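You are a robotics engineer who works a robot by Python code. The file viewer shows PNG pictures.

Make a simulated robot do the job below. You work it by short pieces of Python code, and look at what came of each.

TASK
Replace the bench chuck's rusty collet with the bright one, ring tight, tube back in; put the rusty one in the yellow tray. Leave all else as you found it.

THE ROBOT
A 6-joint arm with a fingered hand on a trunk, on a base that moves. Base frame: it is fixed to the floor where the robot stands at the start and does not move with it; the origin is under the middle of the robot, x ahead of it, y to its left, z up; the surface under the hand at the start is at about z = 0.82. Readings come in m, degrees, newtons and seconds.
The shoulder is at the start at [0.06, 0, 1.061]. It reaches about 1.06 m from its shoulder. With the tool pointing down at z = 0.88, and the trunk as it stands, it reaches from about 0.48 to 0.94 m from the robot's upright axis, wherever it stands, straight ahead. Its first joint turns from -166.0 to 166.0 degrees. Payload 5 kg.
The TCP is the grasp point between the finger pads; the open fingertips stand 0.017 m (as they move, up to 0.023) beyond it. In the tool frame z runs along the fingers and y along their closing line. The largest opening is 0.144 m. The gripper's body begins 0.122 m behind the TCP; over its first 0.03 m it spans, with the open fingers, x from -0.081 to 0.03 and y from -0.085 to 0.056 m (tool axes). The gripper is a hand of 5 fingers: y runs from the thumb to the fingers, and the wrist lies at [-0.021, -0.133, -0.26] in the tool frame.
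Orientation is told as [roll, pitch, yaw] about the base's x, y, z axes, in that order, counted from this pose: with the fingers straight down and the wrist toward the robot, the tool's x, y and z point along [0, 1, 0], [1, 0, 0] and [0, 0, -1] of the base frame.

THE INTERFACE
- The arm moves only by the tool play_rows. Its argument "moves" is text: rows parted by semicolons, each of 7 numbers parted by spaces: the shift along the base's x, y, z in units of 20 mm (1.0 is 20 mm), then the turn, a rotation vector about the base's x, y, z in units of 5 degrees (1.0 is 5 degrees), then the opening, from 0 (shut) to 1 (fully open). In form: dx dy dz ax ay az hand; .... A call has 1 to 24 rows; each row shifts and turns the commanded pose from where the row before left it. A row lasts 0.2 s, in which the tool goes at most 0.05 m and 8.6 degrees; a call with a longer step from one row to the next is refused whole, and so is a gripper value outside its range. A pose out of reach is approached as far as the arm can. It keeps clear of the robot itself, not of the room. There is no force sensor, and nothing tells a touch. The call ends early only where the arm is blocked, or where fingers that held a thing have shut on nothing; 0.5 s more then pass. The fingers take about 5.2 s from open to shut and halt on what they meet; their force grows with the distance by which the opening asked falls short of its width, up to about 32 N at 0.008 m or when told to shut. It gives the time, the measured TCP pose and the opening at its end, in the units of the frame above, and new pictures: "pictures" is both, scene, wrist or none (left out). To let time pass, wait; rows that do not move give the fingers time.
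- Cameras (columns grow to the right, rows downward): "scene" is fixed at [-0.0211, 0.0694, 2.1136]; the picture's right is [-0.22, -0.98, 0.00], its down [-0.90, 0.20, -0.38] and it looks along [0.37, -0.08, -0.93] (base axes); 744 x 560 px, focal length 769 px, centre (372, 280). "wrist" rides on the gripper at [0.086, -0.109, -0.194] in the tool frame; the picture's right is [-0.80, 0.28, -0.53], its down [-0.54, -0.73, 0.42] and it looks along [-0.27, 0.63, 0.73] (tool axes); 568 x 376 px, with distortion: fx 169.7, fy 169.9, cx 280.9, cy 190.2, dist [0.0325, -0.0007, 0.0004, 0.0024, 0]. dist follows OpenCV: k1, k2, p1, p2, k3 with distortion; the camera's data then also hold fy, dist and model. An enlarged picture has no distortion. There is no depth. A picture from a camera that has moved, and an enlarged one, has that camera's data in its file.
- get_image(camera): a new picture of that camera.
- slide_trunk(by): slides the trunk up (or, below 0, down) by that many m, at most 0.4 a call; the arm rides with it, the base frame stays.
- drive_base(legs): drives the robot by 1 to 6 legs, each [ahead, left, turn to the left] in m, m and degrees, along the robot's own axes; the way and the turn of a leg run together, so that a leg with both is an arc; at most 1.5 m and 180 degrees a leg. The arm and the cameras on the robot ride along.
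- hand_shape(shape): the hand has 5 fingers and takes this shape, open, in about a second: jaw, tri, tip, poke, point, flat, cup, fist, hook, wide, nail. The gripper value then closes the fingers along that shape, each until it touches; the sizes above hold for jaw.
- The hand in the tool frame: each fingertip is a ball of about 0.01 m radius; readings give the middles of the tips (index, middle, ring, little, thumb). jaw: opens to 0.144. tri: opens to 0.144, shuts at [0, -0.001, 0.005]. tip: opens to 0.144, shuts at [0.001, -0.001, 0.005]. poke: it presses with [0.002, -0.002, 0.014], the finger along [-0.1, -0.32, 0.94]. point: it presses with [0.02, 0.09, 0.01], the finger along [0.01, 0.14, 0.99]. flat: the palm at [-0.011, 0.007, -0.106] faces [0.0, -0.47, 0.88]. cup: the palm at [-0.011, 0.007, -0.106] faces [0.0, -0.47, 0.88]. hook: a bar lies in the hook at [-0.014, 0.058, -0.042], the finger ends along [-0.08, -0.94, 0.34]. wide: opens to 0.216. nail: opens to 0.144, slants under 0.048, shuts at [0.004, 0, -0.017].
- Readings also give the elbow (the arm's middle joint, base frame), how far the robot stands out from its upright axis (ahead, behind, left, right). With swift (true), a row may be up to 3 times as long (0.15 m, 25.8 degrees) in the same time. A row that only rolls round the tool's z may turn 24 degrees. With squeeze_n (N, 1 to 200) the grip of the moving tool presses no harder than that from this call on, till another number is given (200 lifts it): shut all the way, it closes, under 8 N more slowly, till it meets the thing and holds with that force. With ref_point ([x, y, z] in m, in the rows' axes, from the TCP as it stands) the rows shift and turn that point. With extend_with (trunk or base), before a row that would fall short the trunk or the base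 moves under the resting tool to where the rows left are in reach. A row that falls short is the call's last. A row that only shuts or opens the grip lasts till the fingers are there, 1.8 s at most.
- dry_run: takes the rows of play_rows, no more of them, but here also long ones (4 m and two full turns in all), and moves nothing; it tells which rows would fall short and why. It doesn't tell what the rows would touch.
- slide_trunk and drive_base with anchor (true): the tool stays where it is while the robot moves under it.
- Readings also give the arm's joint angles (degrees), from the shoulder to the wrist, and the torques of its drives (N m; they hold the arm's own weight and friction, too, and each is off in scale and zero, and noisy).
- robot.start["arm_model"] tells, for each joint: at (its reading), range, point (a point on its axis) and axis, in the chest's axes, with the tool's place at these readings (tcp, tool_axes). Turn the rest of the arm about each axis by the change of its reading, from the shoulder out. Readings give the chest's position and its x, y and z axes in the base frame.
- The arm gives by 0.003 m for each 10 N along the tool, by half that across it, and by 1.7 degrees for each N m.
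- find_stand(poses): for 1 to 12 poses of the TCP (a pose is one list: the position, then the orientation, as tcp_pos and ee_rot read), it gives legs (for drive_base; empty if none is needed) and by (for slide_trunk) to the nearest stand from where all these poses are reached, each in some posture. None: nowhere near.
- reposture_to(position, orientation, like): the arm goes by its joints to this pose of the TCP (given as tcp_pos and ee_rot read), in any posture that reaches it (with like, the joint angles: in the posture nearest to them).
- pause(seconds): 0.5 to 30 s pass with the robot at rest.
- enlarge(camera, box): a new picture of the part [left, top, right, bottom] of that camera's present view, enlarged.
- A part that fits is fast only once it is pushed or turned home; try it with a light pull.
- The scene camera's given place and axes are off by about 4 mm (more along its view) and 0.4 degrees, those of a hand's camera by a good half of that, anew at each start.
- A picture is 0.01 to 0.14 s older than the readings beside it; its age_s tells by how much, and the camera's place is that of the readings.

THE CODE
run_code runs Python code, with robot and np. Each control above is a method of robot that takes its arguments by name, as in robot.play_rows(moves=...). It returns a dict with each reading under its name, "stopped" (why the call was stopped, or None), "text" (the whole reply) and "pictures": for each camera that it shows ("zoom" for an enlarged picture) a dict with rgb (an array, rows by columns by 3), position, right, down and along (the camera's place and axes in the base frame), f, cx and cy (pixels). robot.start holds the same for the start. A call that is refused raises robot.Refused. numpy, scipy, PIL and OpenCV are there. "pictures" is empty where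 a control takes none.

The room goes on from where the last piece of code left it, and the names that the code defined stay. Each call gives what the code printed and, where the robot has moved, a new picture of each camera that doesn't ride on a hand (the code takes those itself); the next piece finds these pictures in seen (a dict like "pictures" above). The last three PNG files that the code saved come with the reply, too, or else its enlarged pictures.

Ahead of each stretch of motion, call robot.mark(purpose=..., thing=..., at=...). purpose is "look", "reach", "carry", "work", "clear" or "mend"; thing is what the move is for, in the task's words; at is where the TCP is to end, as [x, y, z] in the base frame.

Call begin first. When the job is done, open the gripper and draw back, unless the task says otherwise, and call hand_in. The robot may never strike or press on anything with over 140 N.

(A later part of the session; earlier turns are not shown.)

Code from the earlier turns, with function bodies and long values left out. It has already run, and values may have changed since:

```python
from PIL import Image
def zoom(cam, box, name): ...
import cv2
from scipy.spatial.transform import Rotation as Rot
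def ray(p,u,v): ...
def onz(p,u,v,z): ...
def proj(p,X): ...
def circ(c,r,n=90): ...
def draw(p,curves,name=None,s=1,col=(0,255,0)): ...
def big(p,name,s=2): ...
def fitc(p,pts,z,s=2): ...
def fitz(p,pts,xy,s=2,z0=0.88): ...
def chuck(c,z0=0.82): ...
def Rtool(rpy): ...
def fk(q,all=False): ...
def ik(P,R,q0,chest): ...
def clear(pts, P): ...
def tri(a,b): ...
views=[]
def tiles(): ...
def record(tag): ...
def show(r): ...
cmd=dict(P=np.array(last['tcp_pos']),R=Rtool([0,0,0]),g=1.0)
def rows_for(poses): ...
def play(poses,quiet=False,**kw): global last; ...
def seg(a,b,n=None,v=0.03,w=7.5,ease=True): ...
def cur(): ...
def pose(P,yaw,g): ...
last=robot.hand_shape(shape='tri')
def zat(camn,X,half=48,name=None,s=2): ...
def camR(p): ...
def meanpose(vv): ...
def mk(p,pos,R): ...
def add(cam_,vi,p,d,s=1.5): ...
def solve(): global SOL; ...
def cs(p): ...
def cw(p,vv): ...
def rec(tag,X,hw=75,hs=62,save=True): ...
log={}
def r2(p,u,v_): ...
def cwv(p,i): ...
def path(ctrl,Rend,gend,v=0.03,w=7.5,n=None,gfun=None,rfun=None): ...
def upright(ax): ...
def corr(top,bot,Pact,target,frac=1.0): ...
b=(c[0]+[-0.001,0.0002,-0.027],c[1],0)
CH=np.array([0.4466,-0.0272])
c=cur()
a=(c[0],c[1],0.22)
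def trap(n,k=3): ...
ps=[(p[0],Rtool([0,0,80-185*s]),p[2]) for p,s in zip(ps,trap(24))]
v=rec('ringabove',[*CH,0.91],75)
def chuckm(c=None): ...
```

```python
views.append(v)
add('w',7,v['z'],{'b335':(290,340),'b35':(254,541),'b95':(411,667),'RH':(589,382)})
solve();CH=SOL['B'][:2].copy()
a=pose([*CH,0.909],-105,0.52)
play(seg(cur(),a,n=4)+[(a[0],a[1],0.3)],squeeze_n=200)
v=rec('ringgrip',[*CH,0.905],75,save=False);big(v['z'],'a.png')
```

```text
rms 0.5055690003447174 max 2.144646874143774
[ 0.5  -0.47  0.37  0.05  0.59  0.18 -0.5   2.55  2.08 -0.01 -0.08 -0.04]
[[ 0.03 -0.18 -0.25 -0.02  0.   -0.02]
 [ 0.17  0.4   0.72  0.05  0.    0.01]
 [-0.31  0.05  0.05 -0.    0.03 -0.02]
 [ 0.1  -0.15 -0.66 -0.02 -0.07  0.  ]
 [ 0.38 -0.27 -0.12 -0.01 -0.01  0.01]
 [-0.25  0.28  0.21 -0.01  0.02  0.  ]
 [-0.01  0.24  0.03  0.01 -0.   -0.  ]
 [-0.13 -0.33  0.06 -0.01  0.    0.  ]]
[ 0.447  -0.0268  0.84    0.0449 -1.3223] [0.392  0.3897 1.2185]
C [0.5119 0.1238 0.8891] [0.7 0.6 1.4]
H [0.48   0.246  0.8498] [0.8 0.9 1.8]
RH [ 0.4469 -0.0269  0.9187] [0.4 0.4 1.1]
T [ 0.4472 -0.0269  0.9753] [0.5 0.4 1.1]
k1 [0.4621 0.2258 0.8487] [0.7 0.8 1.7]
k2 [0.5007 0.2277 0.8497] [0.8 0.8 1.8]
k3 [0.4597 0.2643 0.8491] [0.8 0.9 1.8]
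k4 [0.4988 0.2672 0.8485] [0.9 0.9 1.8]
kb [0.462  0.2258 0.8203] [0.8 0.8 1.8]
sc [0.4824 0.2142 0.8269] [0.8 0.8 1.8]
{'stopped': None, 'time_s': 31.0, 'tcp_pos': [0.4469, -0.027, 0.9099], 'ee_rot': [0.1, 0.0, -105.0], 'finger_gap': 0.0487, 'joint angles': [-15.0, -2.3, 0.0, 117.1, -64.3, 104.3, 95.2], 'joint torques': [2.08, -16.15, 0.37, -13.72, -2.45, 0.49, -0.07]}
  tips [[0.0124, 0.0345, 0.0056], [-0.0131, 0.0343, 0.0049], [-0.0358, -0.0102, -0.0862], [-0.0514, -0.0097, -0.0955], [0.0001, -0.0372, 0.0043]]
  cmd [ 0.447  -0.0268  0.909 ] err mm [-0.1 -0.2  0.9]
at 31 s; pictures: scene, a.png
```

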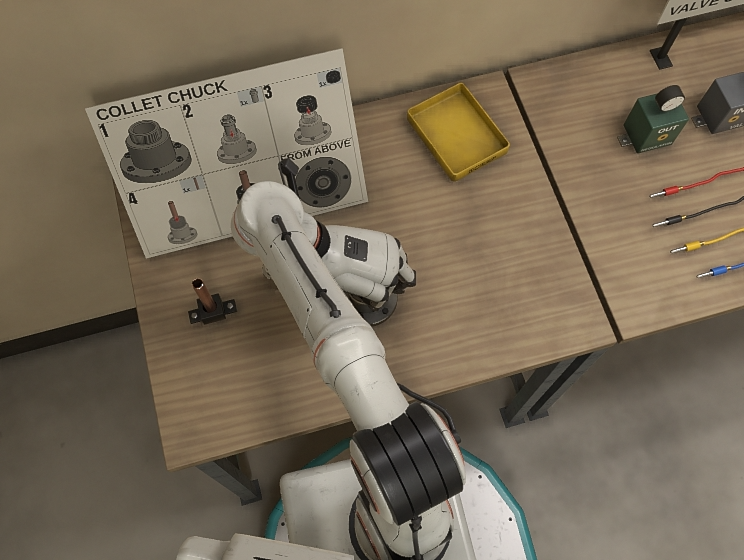

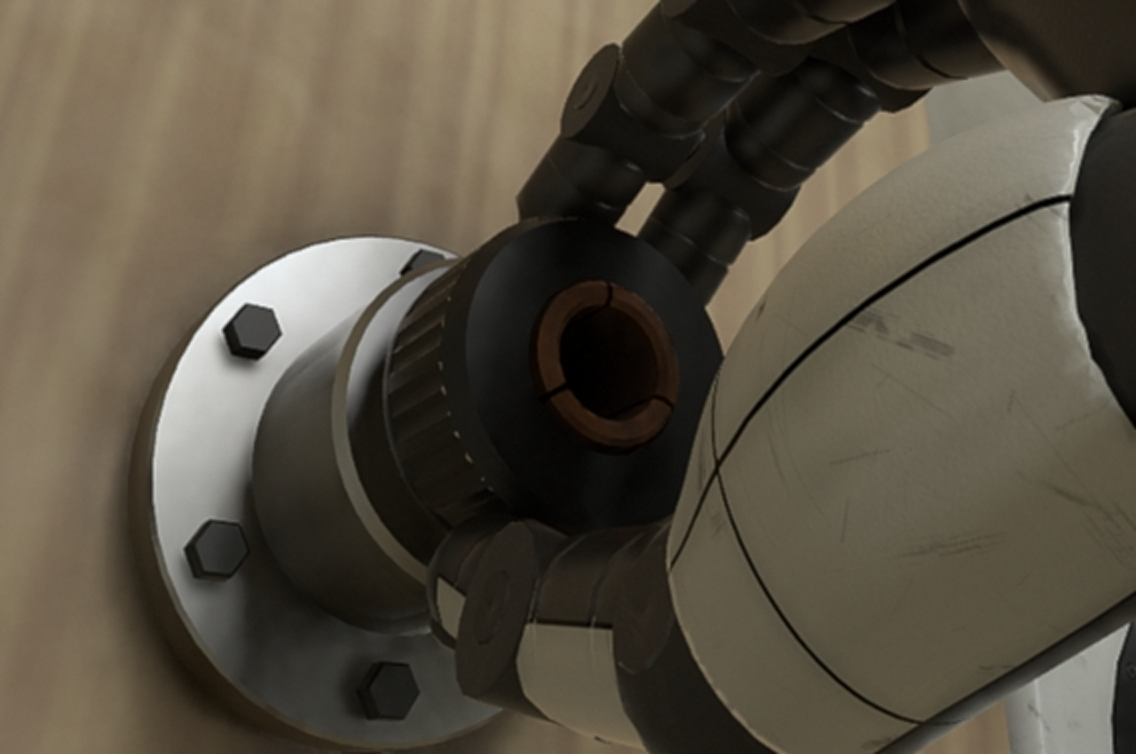

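```python
def gam(p,name,g=0.5,s=2):
    im=(255*(p['rgb']/255.)**g).astype(np.uint8);Image.fromarray(cv2.resize(im,None,fx=s,fy=s,interpolation=cv2.INTER_CUBIC)).save(name)
def ringpic(): return robot.enlarge(camera='wrist',box=[222,205,318,269])['pictures']['zoom']
def yawnow(): return np.degrees(np.arctan2(cmd['R'][1,1],cmd['R'][0,1]))
def turn(y1,dz=0,n=None,g=None,k=3):
    y0=yawnow();c=cur()
    if n is None:n=int(np.ceil(abs(y1-y0)/8.4))+k-1
    return [(c[0]+[0,0,dz*s],Rot.from_euler('z',(y1-y0)*s,degrees=True).as_matrix()@c[1],c[2] if g is None else g) for s in trap(n,k)]
p0=ringpic();gam(p0,'a.png')
robot.mark(purpose='work',thing='ring',at=[*CH,0.911])
play(turn(-70,0.0003,n=7,g=0.22))
p1=ringpic();gam(p1,'b.png')
```

```text
{'stopped': None, 'time_s': 32.9, 'tcp_pos': [0.4459, -0.0267, 0.9086], 'ee_rot': [-0.1, 0.0, -69.9], 'finger_gap': 0.0481, 'joint angles': [-15.7, -15.6, 0.0, 129.8, -63.3, 80.9, 78.8], 'joint torques': [2.4, -13.35, 0.45, -15.82, -3.45, -0.44, -0.06]}
  tips [[0.0124, 0.0345, 0.0056], [-0.0131, 0.0343, 0.0049], [-0.0349, -0.0072, -0.0927], [-0.0519, -0.0079, -0.0999], [0.0019, -0.0372, 0.0037]]
  cmd [ 0.447  -0.0268  0.9093] err mm [-1.1  0.1 -0.7]
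at 33 s; pictures: scene, a.png, b.png
```

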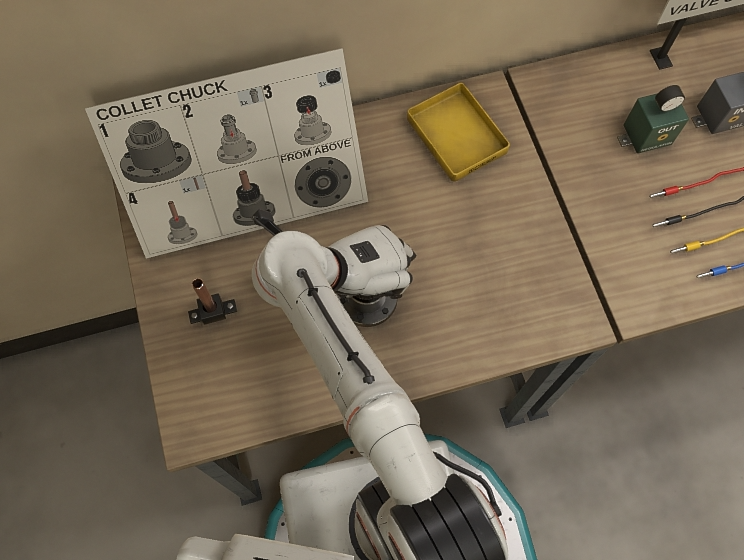

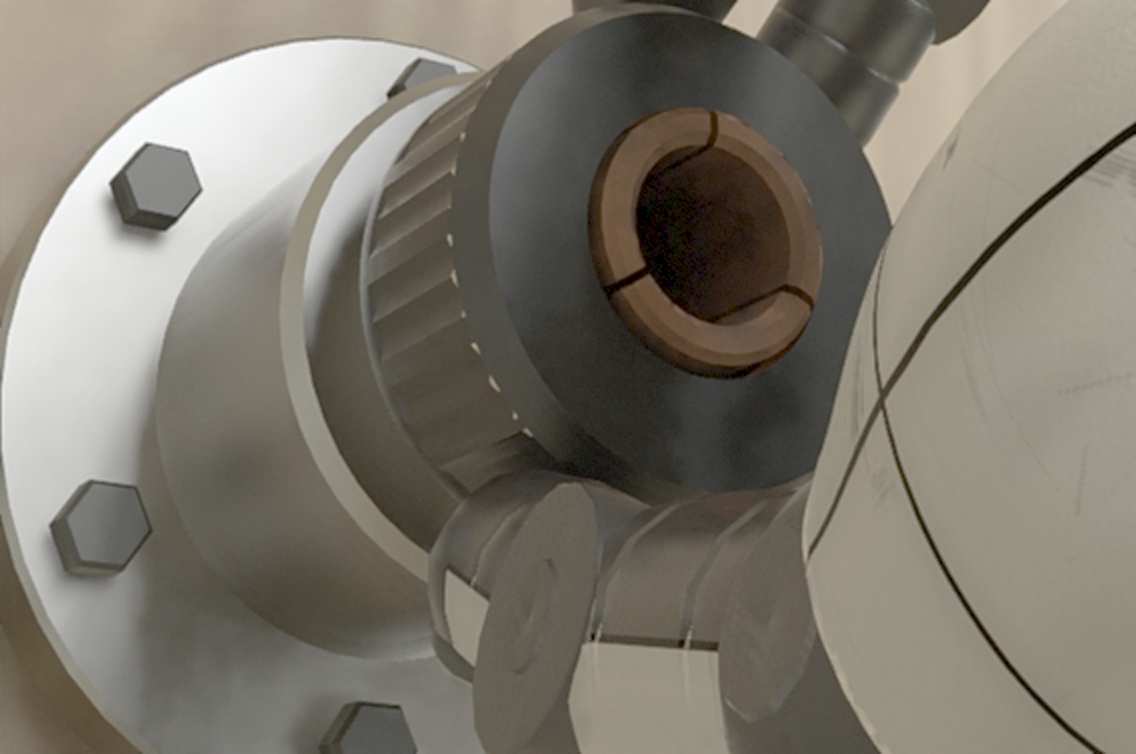

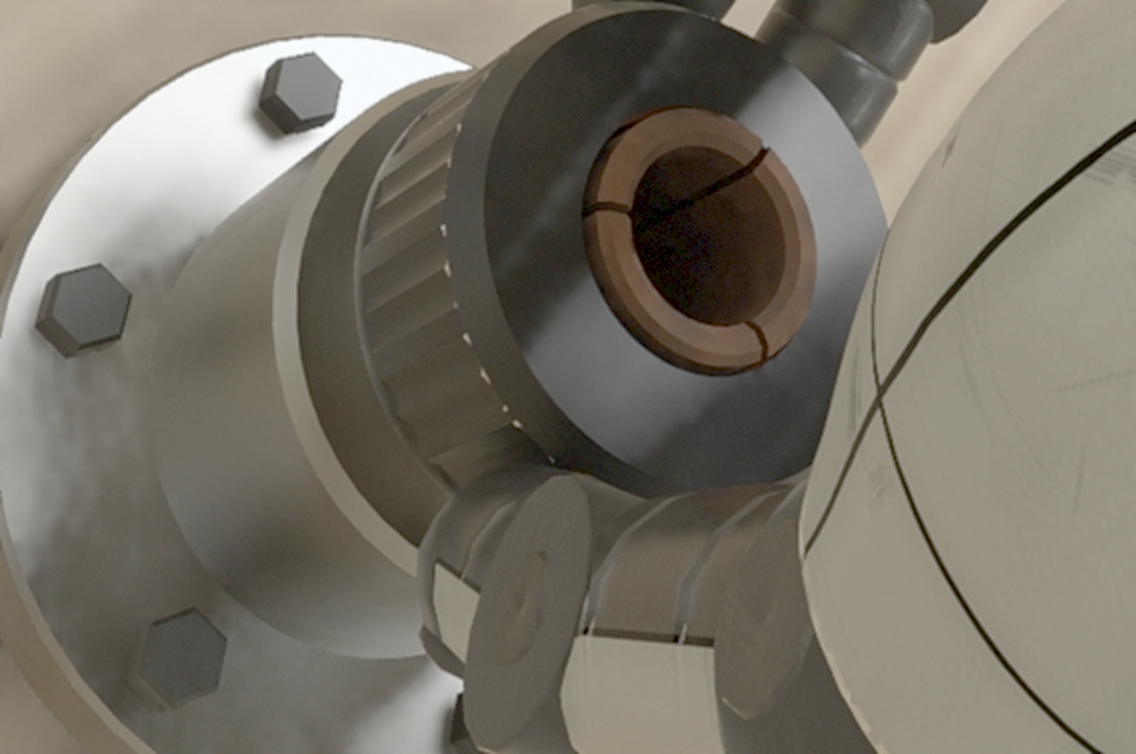

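```python
ps=turn(100,0.0016)
d=robot.dry_run(moves=rows_for(ps)[0]);print(len(ps),d['text'])
if 'every row' in d['text']:
    play(ps)
    p2=ringpic();v=rec('un1',[*CH,0.905]);gam(p2,'a.png')
```

```text
23 would fall short: row 8, 9, 10, 11, 12, 13, 14, 15, 16, 17, 18, 19, 20, 21, 22 (row 8: the arm would meet the robot's body; short by 0.0 m and 8.0 degrees; another posture of the arm reaches the last pose; with extend_with the robot looks for a place from which the rows are in reach)
fingertips at the last pose, as now bent (base frame): [[0.429, 0.005, 0.906], [0.454, 0.008, 0.906], [0.483, -0.028, 1.004], [0.5, -0.026, 1.011], [0.452, -0.064, 0.907]]
at 33 s; pictures: scene
```

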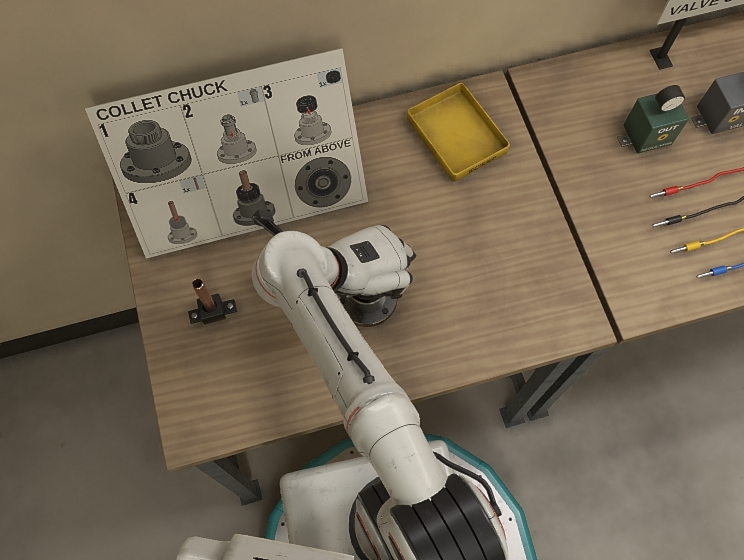

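```python
for bx in(0,-0.05,-0.07):
    q=last['joint angles'];o=[]
    for y in range(-70,111,10):
        q,e=ik(np.r_[CH,0.909],Rtool([0,0,y]),q,np.array([bx,0,0.95]));o.append(q)
    o=np.array(o);print(bx,o.min(0).round(1),o.max(0).round(1),o[5:8,:4].round(1))
big(log['ringabove']['w'],'a.png')
```

```text
0 [ -15.8  -30.4    0.   106.2  -63.3   38.1 -169.7] [ 24.4   7.3   0.  140.7  23.6 111.2  78.8] [[  0.4 -30.1   0.  140.6]
 [  5.7 -30.4   0.  140.7]
 [ 10.9 -29.3   0.  140.1]]
-0.05 [ -13.7  -20.9    0.    96.8  -62.9   34.9 -168.1] [ 21.5  14.6   0.  134.   24.6 112.6  78.5] [[  0.3 -20.6   0.  133.9]
 [  4.8 -20.9   0.  134. ]
 [  9.1 -20.1   0.  133.4]]
-0.07 [ -13.   -17.3    0.    92.8  -62.8   34.1 -167.6] [ 20.6  17.6   0.  131.2  24.8 113.6  78.2] [[  0.3 -17.1   0.  131. ]
 [  4.5 -17.3   0.  131.2]
 [  8.5 -16.6   0.  130.6]]
at 33 s; pictures: a.png
```

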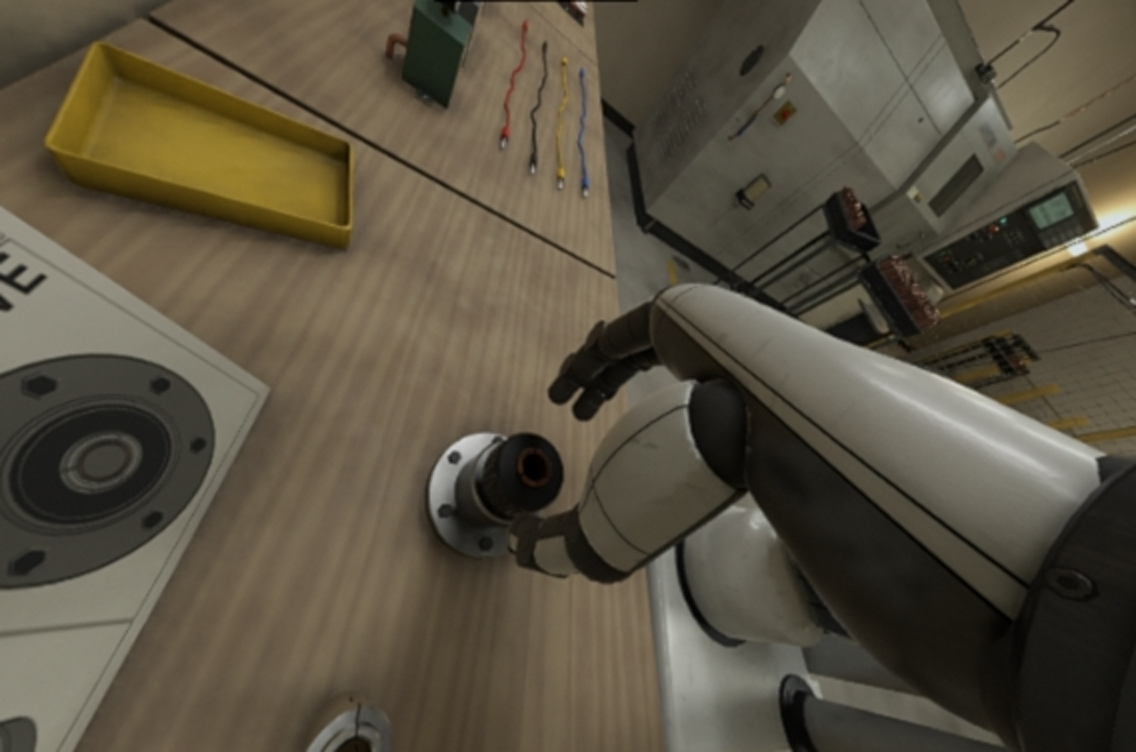

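```python
c=cur();play([(c[0],c[1],0.48)])
last=robot.drive_base(legs=[[-0.06,0,0]],anchor=True);print(last['text'])
v=rec('backed',[*CH,0.905],save=False)
def chuckm(c=None):
    c=CH if c is None else c
    return [circ([*c,z],r) for z,r in [(0.8358,0.0543),(0.8793,0.034),(0.9153,0.0295),(0.9187,0.0151)]]
draw(cw(v['z'],v),chuckm(),'a.png',2);print(meanpose(v)[0])
print(robot.dry_run(moves=rows_for(turn(105,0.0016))[0])['text'])
```

```text
{'stopped': None, 'time_s': 34.4, 'tcp_pos': [0.4459, -0.0281, 0.9098], 'ee_rot': [0.0, -0.1, -70.0], 'finger_gap': 0.069, 'joint angles': [-15.7, -15.7, 0.0, 129.7, -63.4, 81.0, 78.7], 'joint torques': [1.11, -10.85, 0.36, -15.12, -2.28, -0.39, -0.11]}
  tips [[0.0125, 0.0437, 0.0053], [-0.0128, 0.045, 0.0064], [-0.0344, -0.0099, -0.0801], [-0.0519, -0.0112, -0.0902], [-0.0004, -0.046, 0.0038]]
  cmd [ 0.447  -0.0268  0.9093] err mm [-1.1 -1.3  0.5]
time_s: 36.1
tcp_pos: [0.4465, -0.028, 0.9095]
ee_rot: [0.0, -0.1, -70.0]
finger_gap: 0.069
shape: tri
fingertips: [[0.0125, 0.0437, 0.0053], [-0.0128, 0.045, 0.0064], [-0.0346, -0.0114, -0.0792], [-0.0508, -0.0116, -0.0888], [-0.0004, -0.046, 0.0038]]
joint angles: [-13.3, -6.0, 0.0, 120.7, -63.0, 78.7, 78.2]
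joint torques: [1.5, -15.81, 0.45, -14.71, -2.33, -0.55, -0.05]
elbow: [0.0009, 0.0009, 1.3062]
trunk travel left (down, up): [-0.36, 0.23]
robot x, y, heading: [-0.0604, 0.0028, 0.0]
stands out: [0.563, 0.319, 0.319, 0.319]
chest position: [-0.0604, 0.0008, 0.9508]
chest axes: [[1.0, 0.0, 0.0001], [0.0, 1.0, -0.0005], [-0.0001, 0.0005, 1.0]]
[ 0.4456 -0.0273  0.9099]
every row is in reach
fingertips at the last pose, as now bent (base frame): [[0.423, 0.012, 0.906], [0.447, 0.018, 0.906], [0.483, -0.029, 0.991], [0.498, -0.025, 1.0], [0.458, -0.072, 0.908]]
at 36 s; pictures: scene, a.png
```

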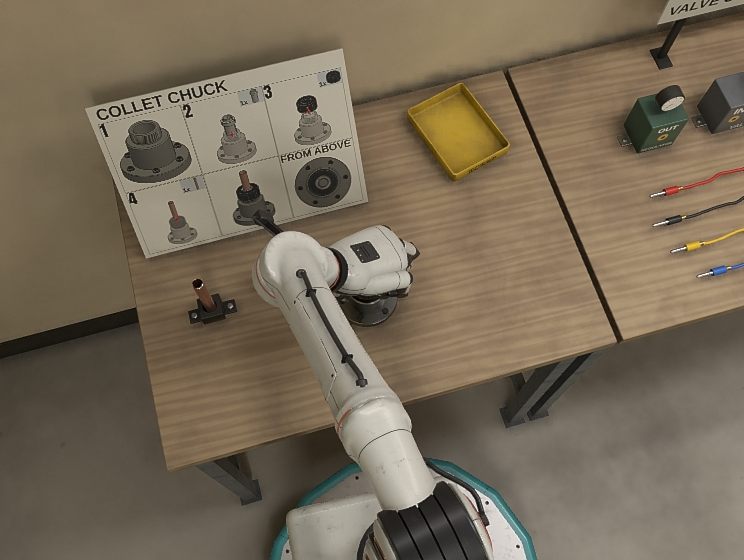

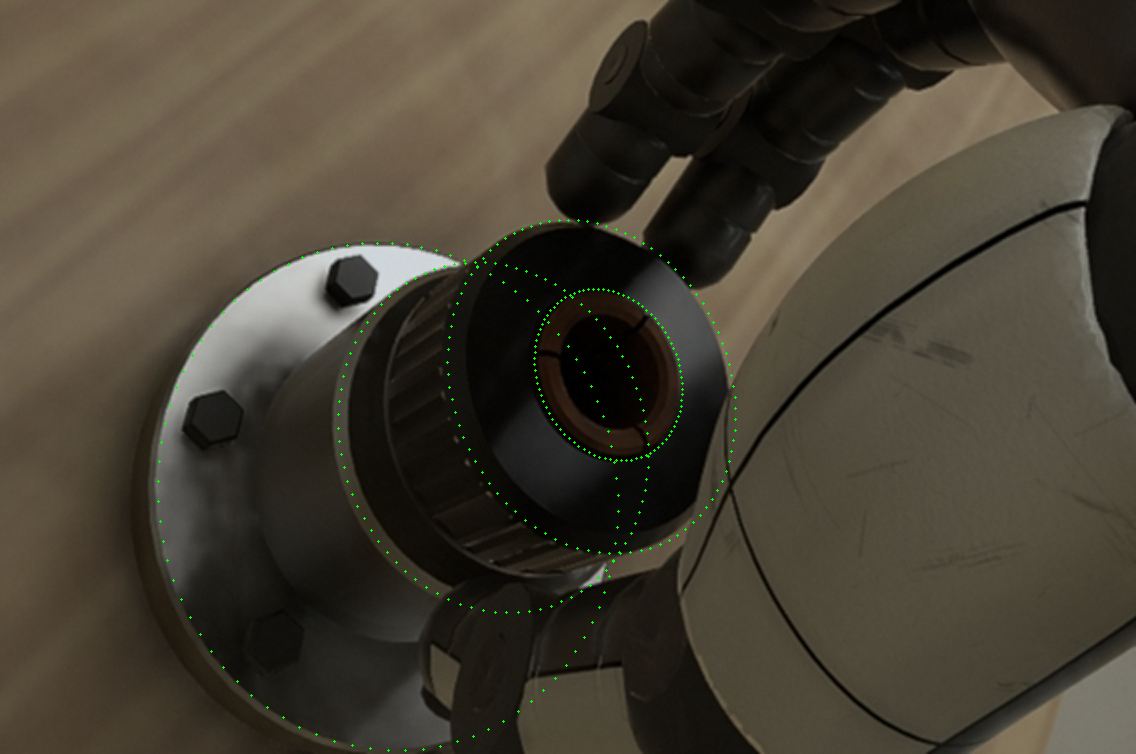

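```python
c=cur();ps=[(c[0],c[1],0.22)]+turn(105,0.0016)
play(ps,squeeze_n=20)
p2=ringpic();v=rec('un1',[*CH,0.905]);gam(p2,'a.png');draw(cs(v['s']),chuckm(),'b.png',2);
```

```text
{'stopped': None, 'time_s': 42.5, 'tcp_pos': [0.446, -0.0275, 0.9121], 'ee_rot': [0.3, 0.0, 105.1], 'finger_gap': 0.0689, 'joint angles': [16.8, 14.5, 0.0, 96.6, -5.1, 110.5, -163.2], 'joint torques': [0.74, -23.92, 0.49, -13.83, 2.01, 2.14, -0.06]}
  tips [[0.0125, 0.045, 0.006], [-0.0131, 0.0447, 0.0054], [-0.0355, -0.0115, -0.0784], [-0.0508, -0.0116, -0.0888], [-0.0004, -0.046, 0.0038]]
  cmd [ 0.447  -0.0268  0.9109] err mm [-1.  -0.7  1.2]
at 42 s; pictures: scene, a.png, b.png
```

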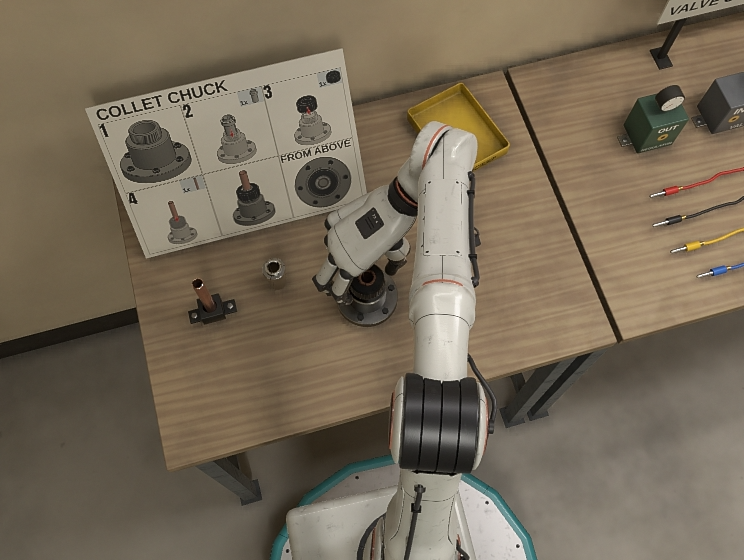

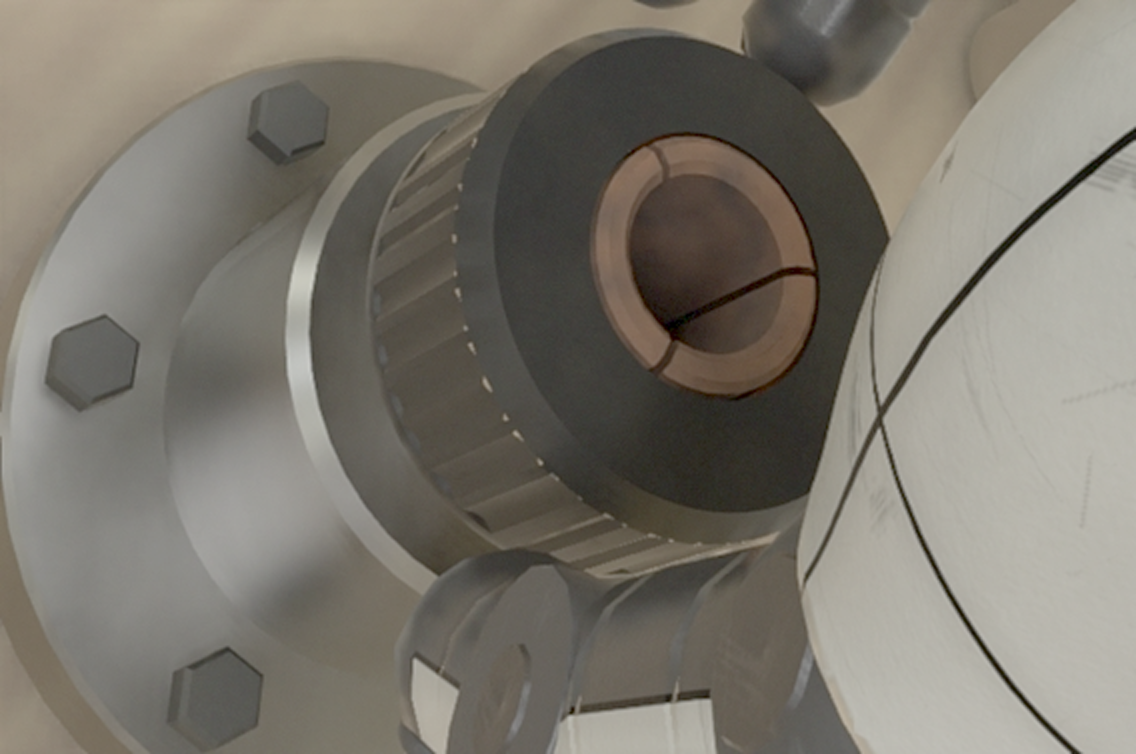

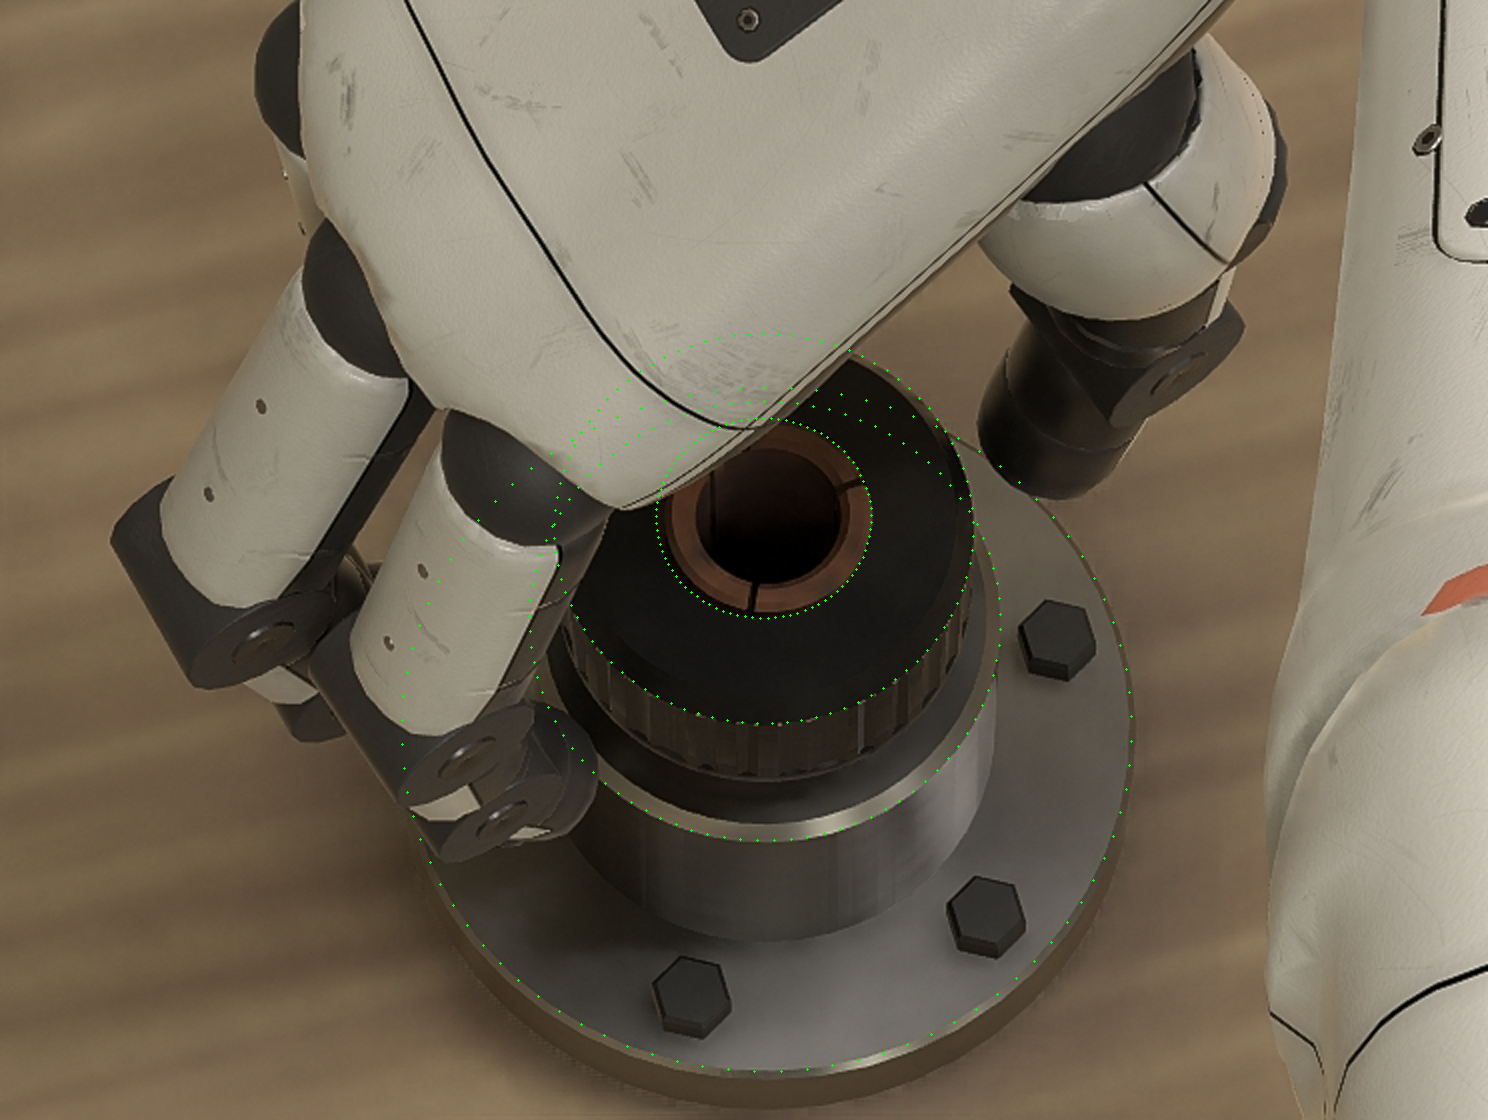

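```python
print(last['text']);print([p[2] for p in ps])
```

```text
time_s: 42.5
tcp_pos: [0.446, -0.0275, 0.9121]
ee_rot: [0.3, 0.0, 105.1]
finger_gap: 0.0689
shape: tri
fingertips: [[0.0125, 0.045, 0.006], [-0.0131, 0.0447, 0.0054], [-0.0355, -0.0115, -0.0784], [-0.0508, -0.0116, -0.0888], [-0.0004, -0.046, 0.0038]]
joint angles: [16.8, 14.5, 0.0, 96.6, -5.1, 110.5, -163.2]
joint torques: [0.74, -23.92, 0.49, -13.83, 2.01, 2.14, -0.06]
elbow: [0.1198, -0.0361, 1.2822]
joints allow a turn about the tool's z of: [100.0, -10.0]
trunk travel left (down, up): [-0.36, 0.23]
robot x, y, heading: [-0.06, 0.0028, 0.0]
stands out: [0.629, 0.319, 0.319, 0.319]
chest position: [-0.059, 0.0003, 0.9501]
chest axes: [[1.0, 0.0, -0.0009], [0.0, 1.0, -0.0001], [0.0009, 0.0001, 1.0]]
[0.22, 0.48, 0.48, 0.48, 0.48, 0.48, 0.48, 0.48, 0.48, 0.48, 0.48, 0.48, 0.48, 0.48, 0.48, 0.48, 0.48, 0.48, 0.48, 0.48, 0.48, 0.48, 0.48, 0.48]
at 42 s; pictures: none, as the robot has not moved
```

```python
def roll(c,deg,g,step=12,k=3):
    n=int(np.ceil(abs(deg)/step))+k-1
    return [(c[0],c[1]@Rot.from_euler('z',-deg*s,degrees=True).as_matrix(),g) for s in trap(n,k)]
robot.mark(purpose='mend',thing='ring',at=[*CH,0.911])
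ps=roll(cur(),-220,0.48,18)
d=robot.dry_run(moves=rows_for(ps)[0]);print(d['text']);assert 'every row' in d['text']
play(ps+[(ps[-1][0],ps[-1][1],0.22)])
assert last['finger_gap']<0.055 and not last['stopped']
robot.mark(purpose='work',thing='ring',at=[*CH,0.911])
p1=ringpic();gam(p1,'c.png')
play(roll(cur(),215,0.22))
p2=ringpic();v=rec('un1',[*CH,0.905]);gam(p2,'a.png');draw(cs(v['s']),chuckm(),'b.png',2);
```

```text
every row is in reach
fingertips at the last pose, as now bent (base frame): [[0.439, -0.074, 0.906], [0.415, -0.063, 0.906], [0.418, -0.002, 0.99], [0.405, 0.004, 1.0], [0.466, 0.014, 0.908]]
{'stopped': None, 'time_s': 47.7, 'tcp_pos': [0.4459, -0.027, 0.9125], 'ee_rot': [-0.1, -0.3, -114.8], 'finger_gap': 0.0493, 'joint angles': [-12.1, 9.9, 0.0, 102.6, -65.5, 112.2, 95.6], 'joint torques': [2.42, -22.08, 0.18, -13.6, -2.48, 0.24, -0.08]}
  tips [[0.0134, 0.0355, 0.006], [-0.0126, 0.0342, 0.0051], [-0.0346, -0.01, -0.0861], [-0.0511, -0.0103, -0.0951], [0.0002, -0.0385, 0.004]]
  cmd [ 0.447  -0.0268  0.9109] err mm [-1.1 -0.2  1.6]
{'stopped': None, 'time_s': 52.3, 'tcp_pos': [0.4484, -0.0276, 0.9133], 'ee_rot': [-0.7, 0.0, 99.9], 'finger_gap': 0.0481, 'joint angles': [17.7, 12.6, 0.0, 98.7, -1.1, 106.2, -158.5], 'joint torques': [1.76, -20.76, 0.23, -10.29, -0.18, 2.64, 0.3]}
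  tips [[0.0134, 0.0355, 0.006], [-0.0129, 0.0338, 0.0048], [-0.036, -0.0063, -0.0929], [-0.052, -0.0083, -0.1002], [-0.0002, -0.0374, 0.004]]
  cmd [ 0.447  -0.0268  0.9109] err mm [ 1.4 -0.8  2.4]
at 52 s; pictures: scene, c.png, a.png, b.png
```

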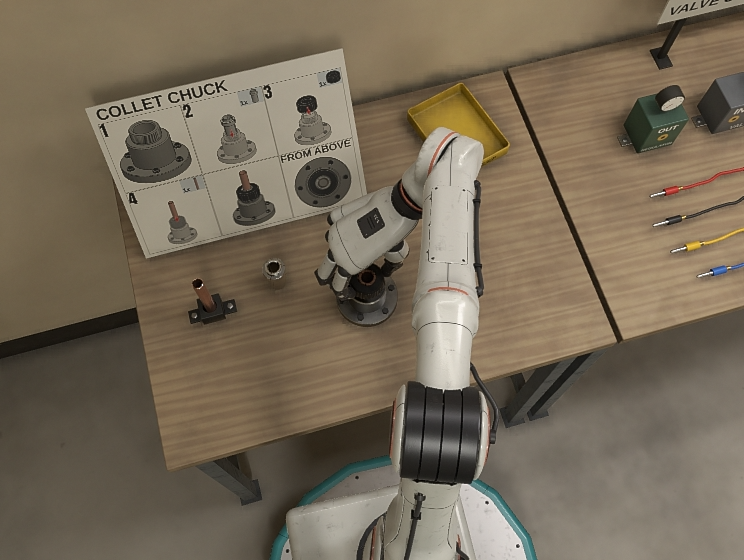

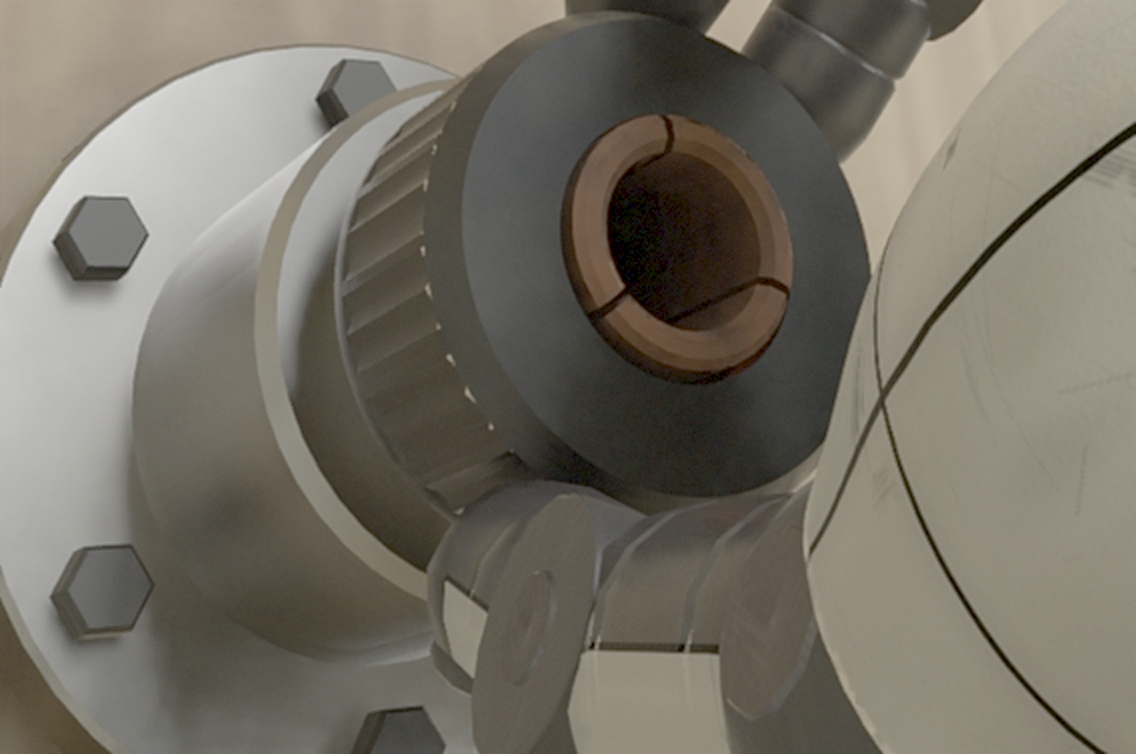

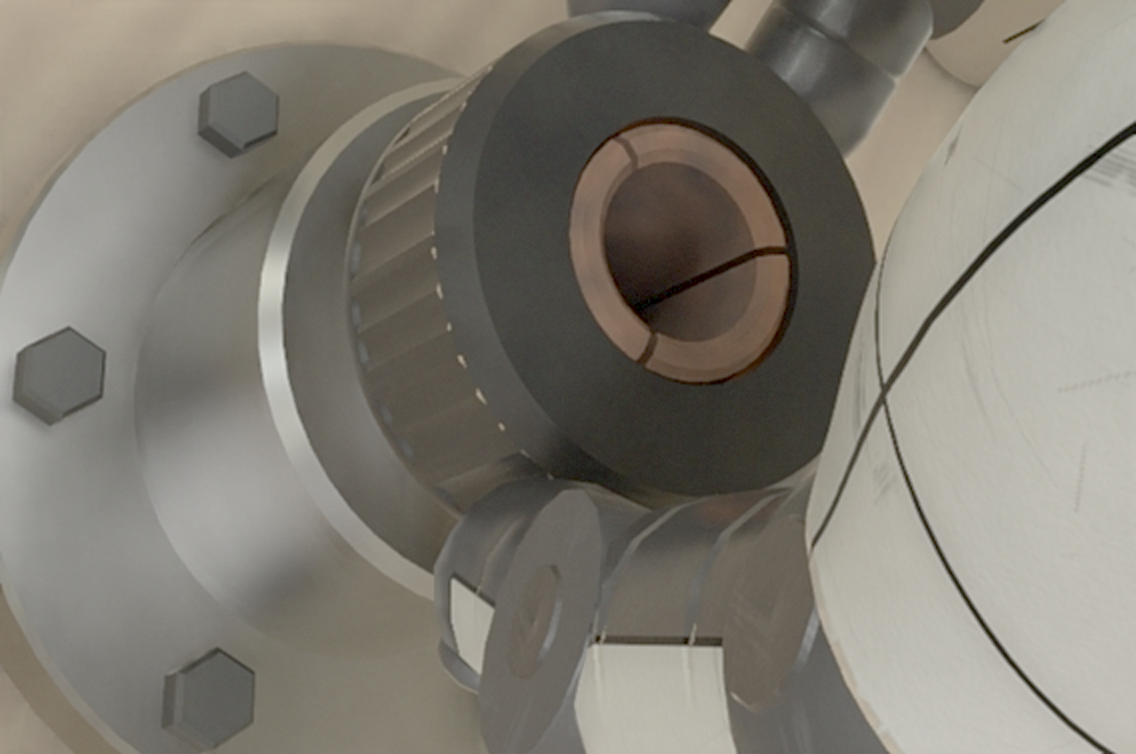

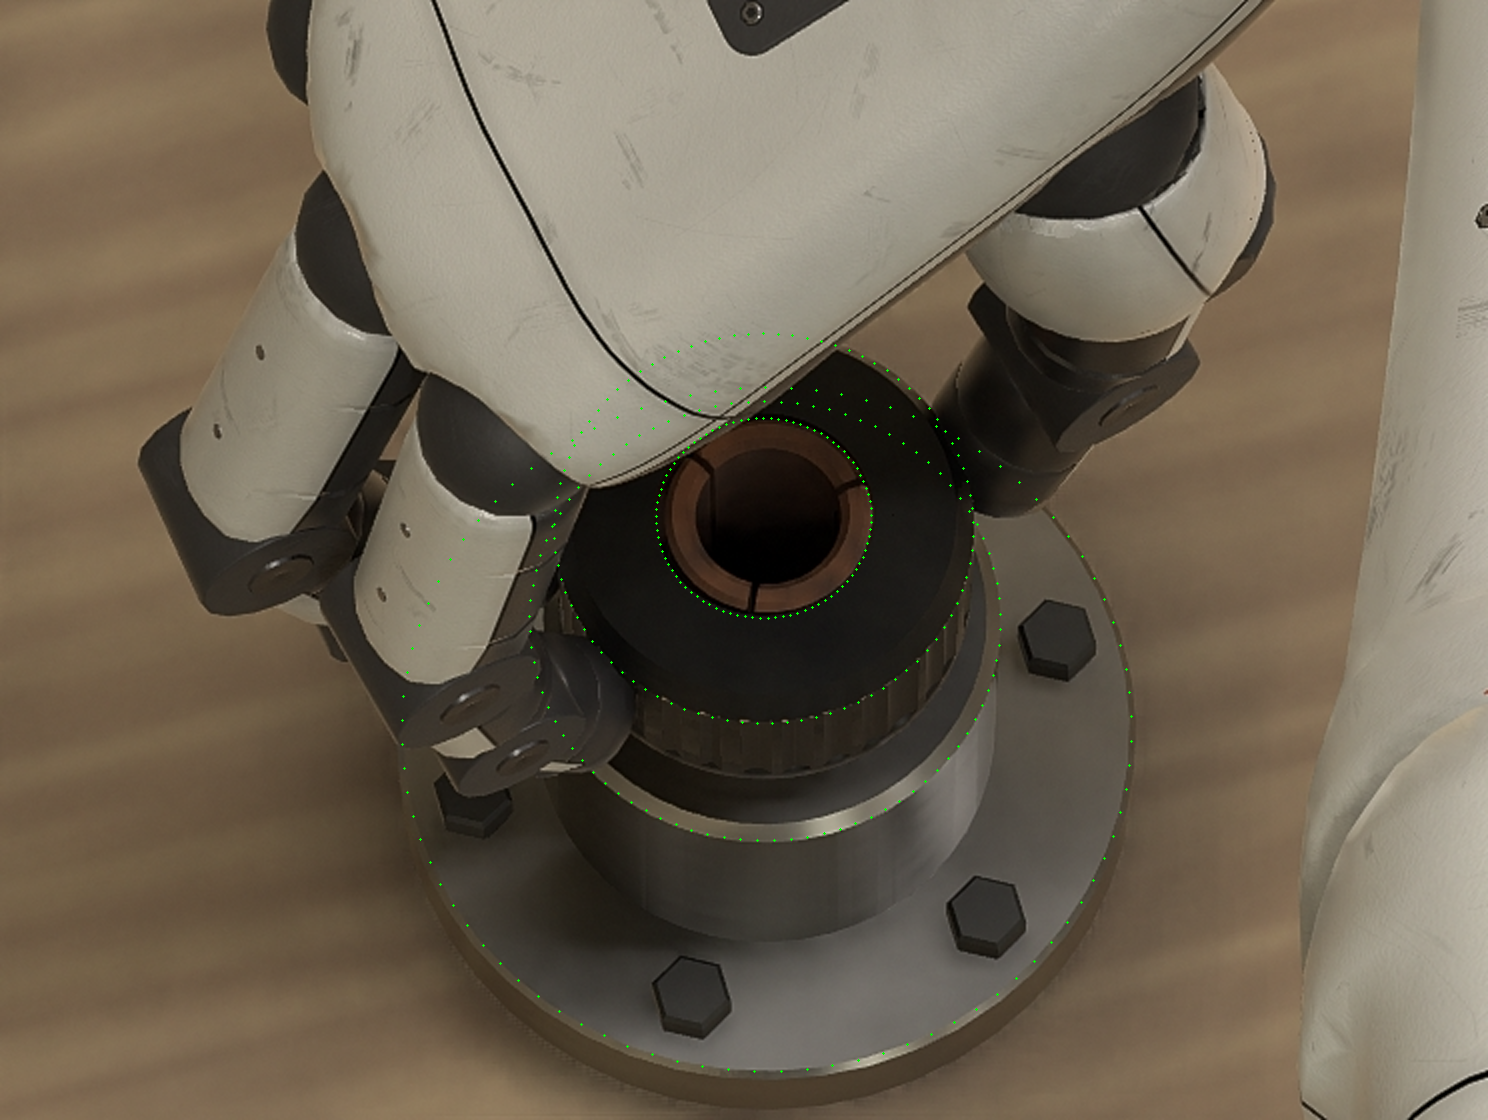

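```python
c=cur();play(seg(c,(c[0]+[0,0,0.004],c[1],c[2]),n=2))
p3=ringpic();gam(p3,'a.png')
```

```text
{'stopped': None, 'time_s': 53.1, 'tcp_pos': [0.4484, -0.0276, 0.9138], 'ee_rot': [-0.3, -0.2, 100.0], 'finger_gap': 0.0481, 'joint angles': [17.7, 12.9, 0.0, 98.3, -1.5, 107.0, -158.6], 'joint torques': [2.15, -25.57, 0.33, -12.47, 0.53, 3.77, 0.53]}
  tips [[0.0134, 0.0355, 0.006], [-0.0129, 0.0338, 0.0048], [-0.036, -0.0063, -0.0929], [-0.052, -0.0083, -0.1002], [-0.0002, -0.0374, 0.004]]
  cmd [ 0.447  -0.0268  0.9149] err mm [ 1.4 -0.8 -1.1]
at 53 s; pictures: scene, a.png
```

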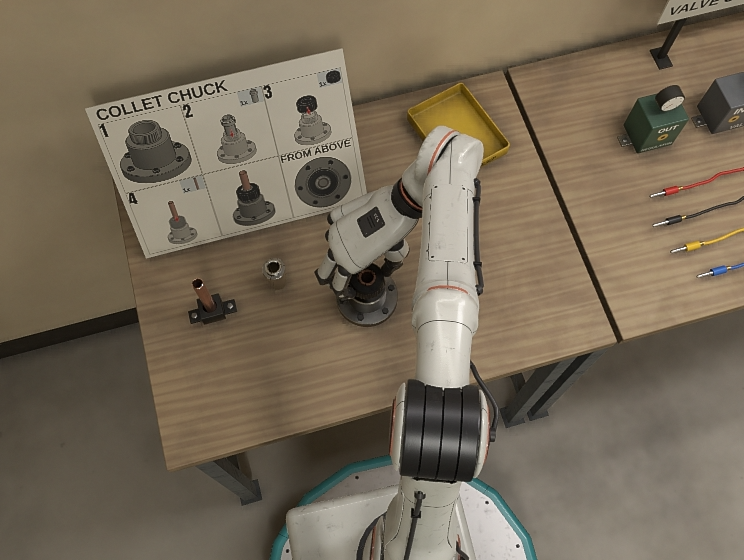

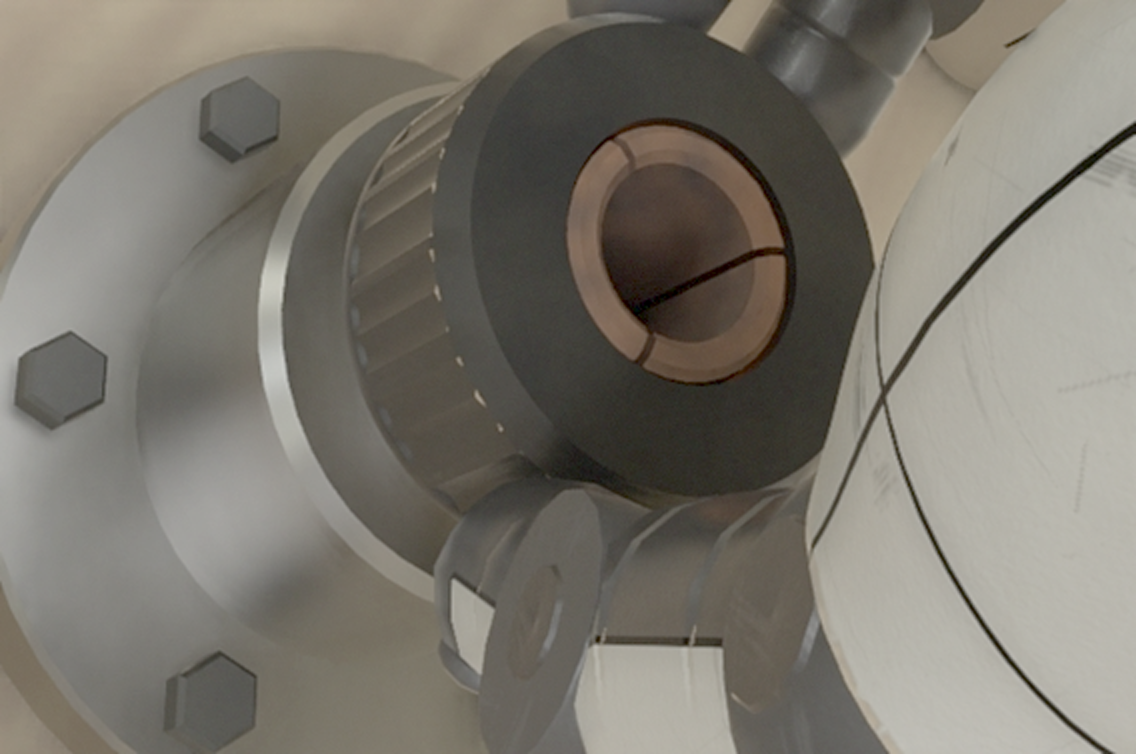

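```python
def unstroke(z):
    c=cur();o=(np.r_[CH,z],c[1],0.48)
    ps=[(c[0],c[1],0.48),o]+roll(o,-215,0.48,18)
    play(ps+[(ps[-1][0],ps[-1][1],0.22)])
    assert last['finger_gap']<0.055 and not last['stopped']
    c=cur();u=(c[0]+[0,0,0.003],c[1],0.22)
    play([u]+roll(u,215,0.22))
unstroke(0.9105)
p2=ringpic();v=rec('un2',[*CH,0.905]);gam(p2,'a.png');draw(cs(v['s']),chuckm(),'b.png',2);
```

```text
{'stopped': None, 'time_s': 60.2, 'tcp_pos': [0.4451, -0.0255, 0.911], 'ee_rot': [-0.1, -0.1, -115.1], 'finger_gap': 0.05, 'joint angles': [-12.1, 9.8, 0.0, 102.7, -65.2, 112.0, 96.0], 'joint torques': [2.45, -23.18, 0.44, -13.75, -2.67, 0.35, 0.01]}
  tips [[0.0121, 0.0354, 0.0064], [-0.0135, 0.0328, 0.0047], [-0.0348, -0.008, -0.092], [-0.052, -0.0083, -0.1002], [-0.0005, -0.0369, 0.0038]]
  cmd [ 0.447  -0.0268  0.9105] err mm [-1.9  1.3  0.5]
{'stopped': None, 'time_s': 65.1, 'tcp_pos': [0.4488, -0.0277, 0.9129], 'ee_rot': [-0.7, 0.1, 100.1], 'finger_gap': 0.0488, 'joint angles': [17.7, 12.5, 0.0, 98.8, -1.3, 106.3, -158.7], 'joint torques': [2.67, -25.68, 0.47, -14.15, 0.79, 3.74, 0.43]}
  tips [[0.0121, 0.0354, 0.0064], [-0.0125, 0.034, 0.0058], [-0.0368, -0.0063, -0.0921], [-0.0529, -0.0074, -0.0993], [-0.0018, -0.0357, 0.0036]]
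  cmd [ 0.447  -0.0268  0.9135] err mm [ 1.8 -0.9 -0.6]
at 65 s; pictures: scene, a.png, b.png
```

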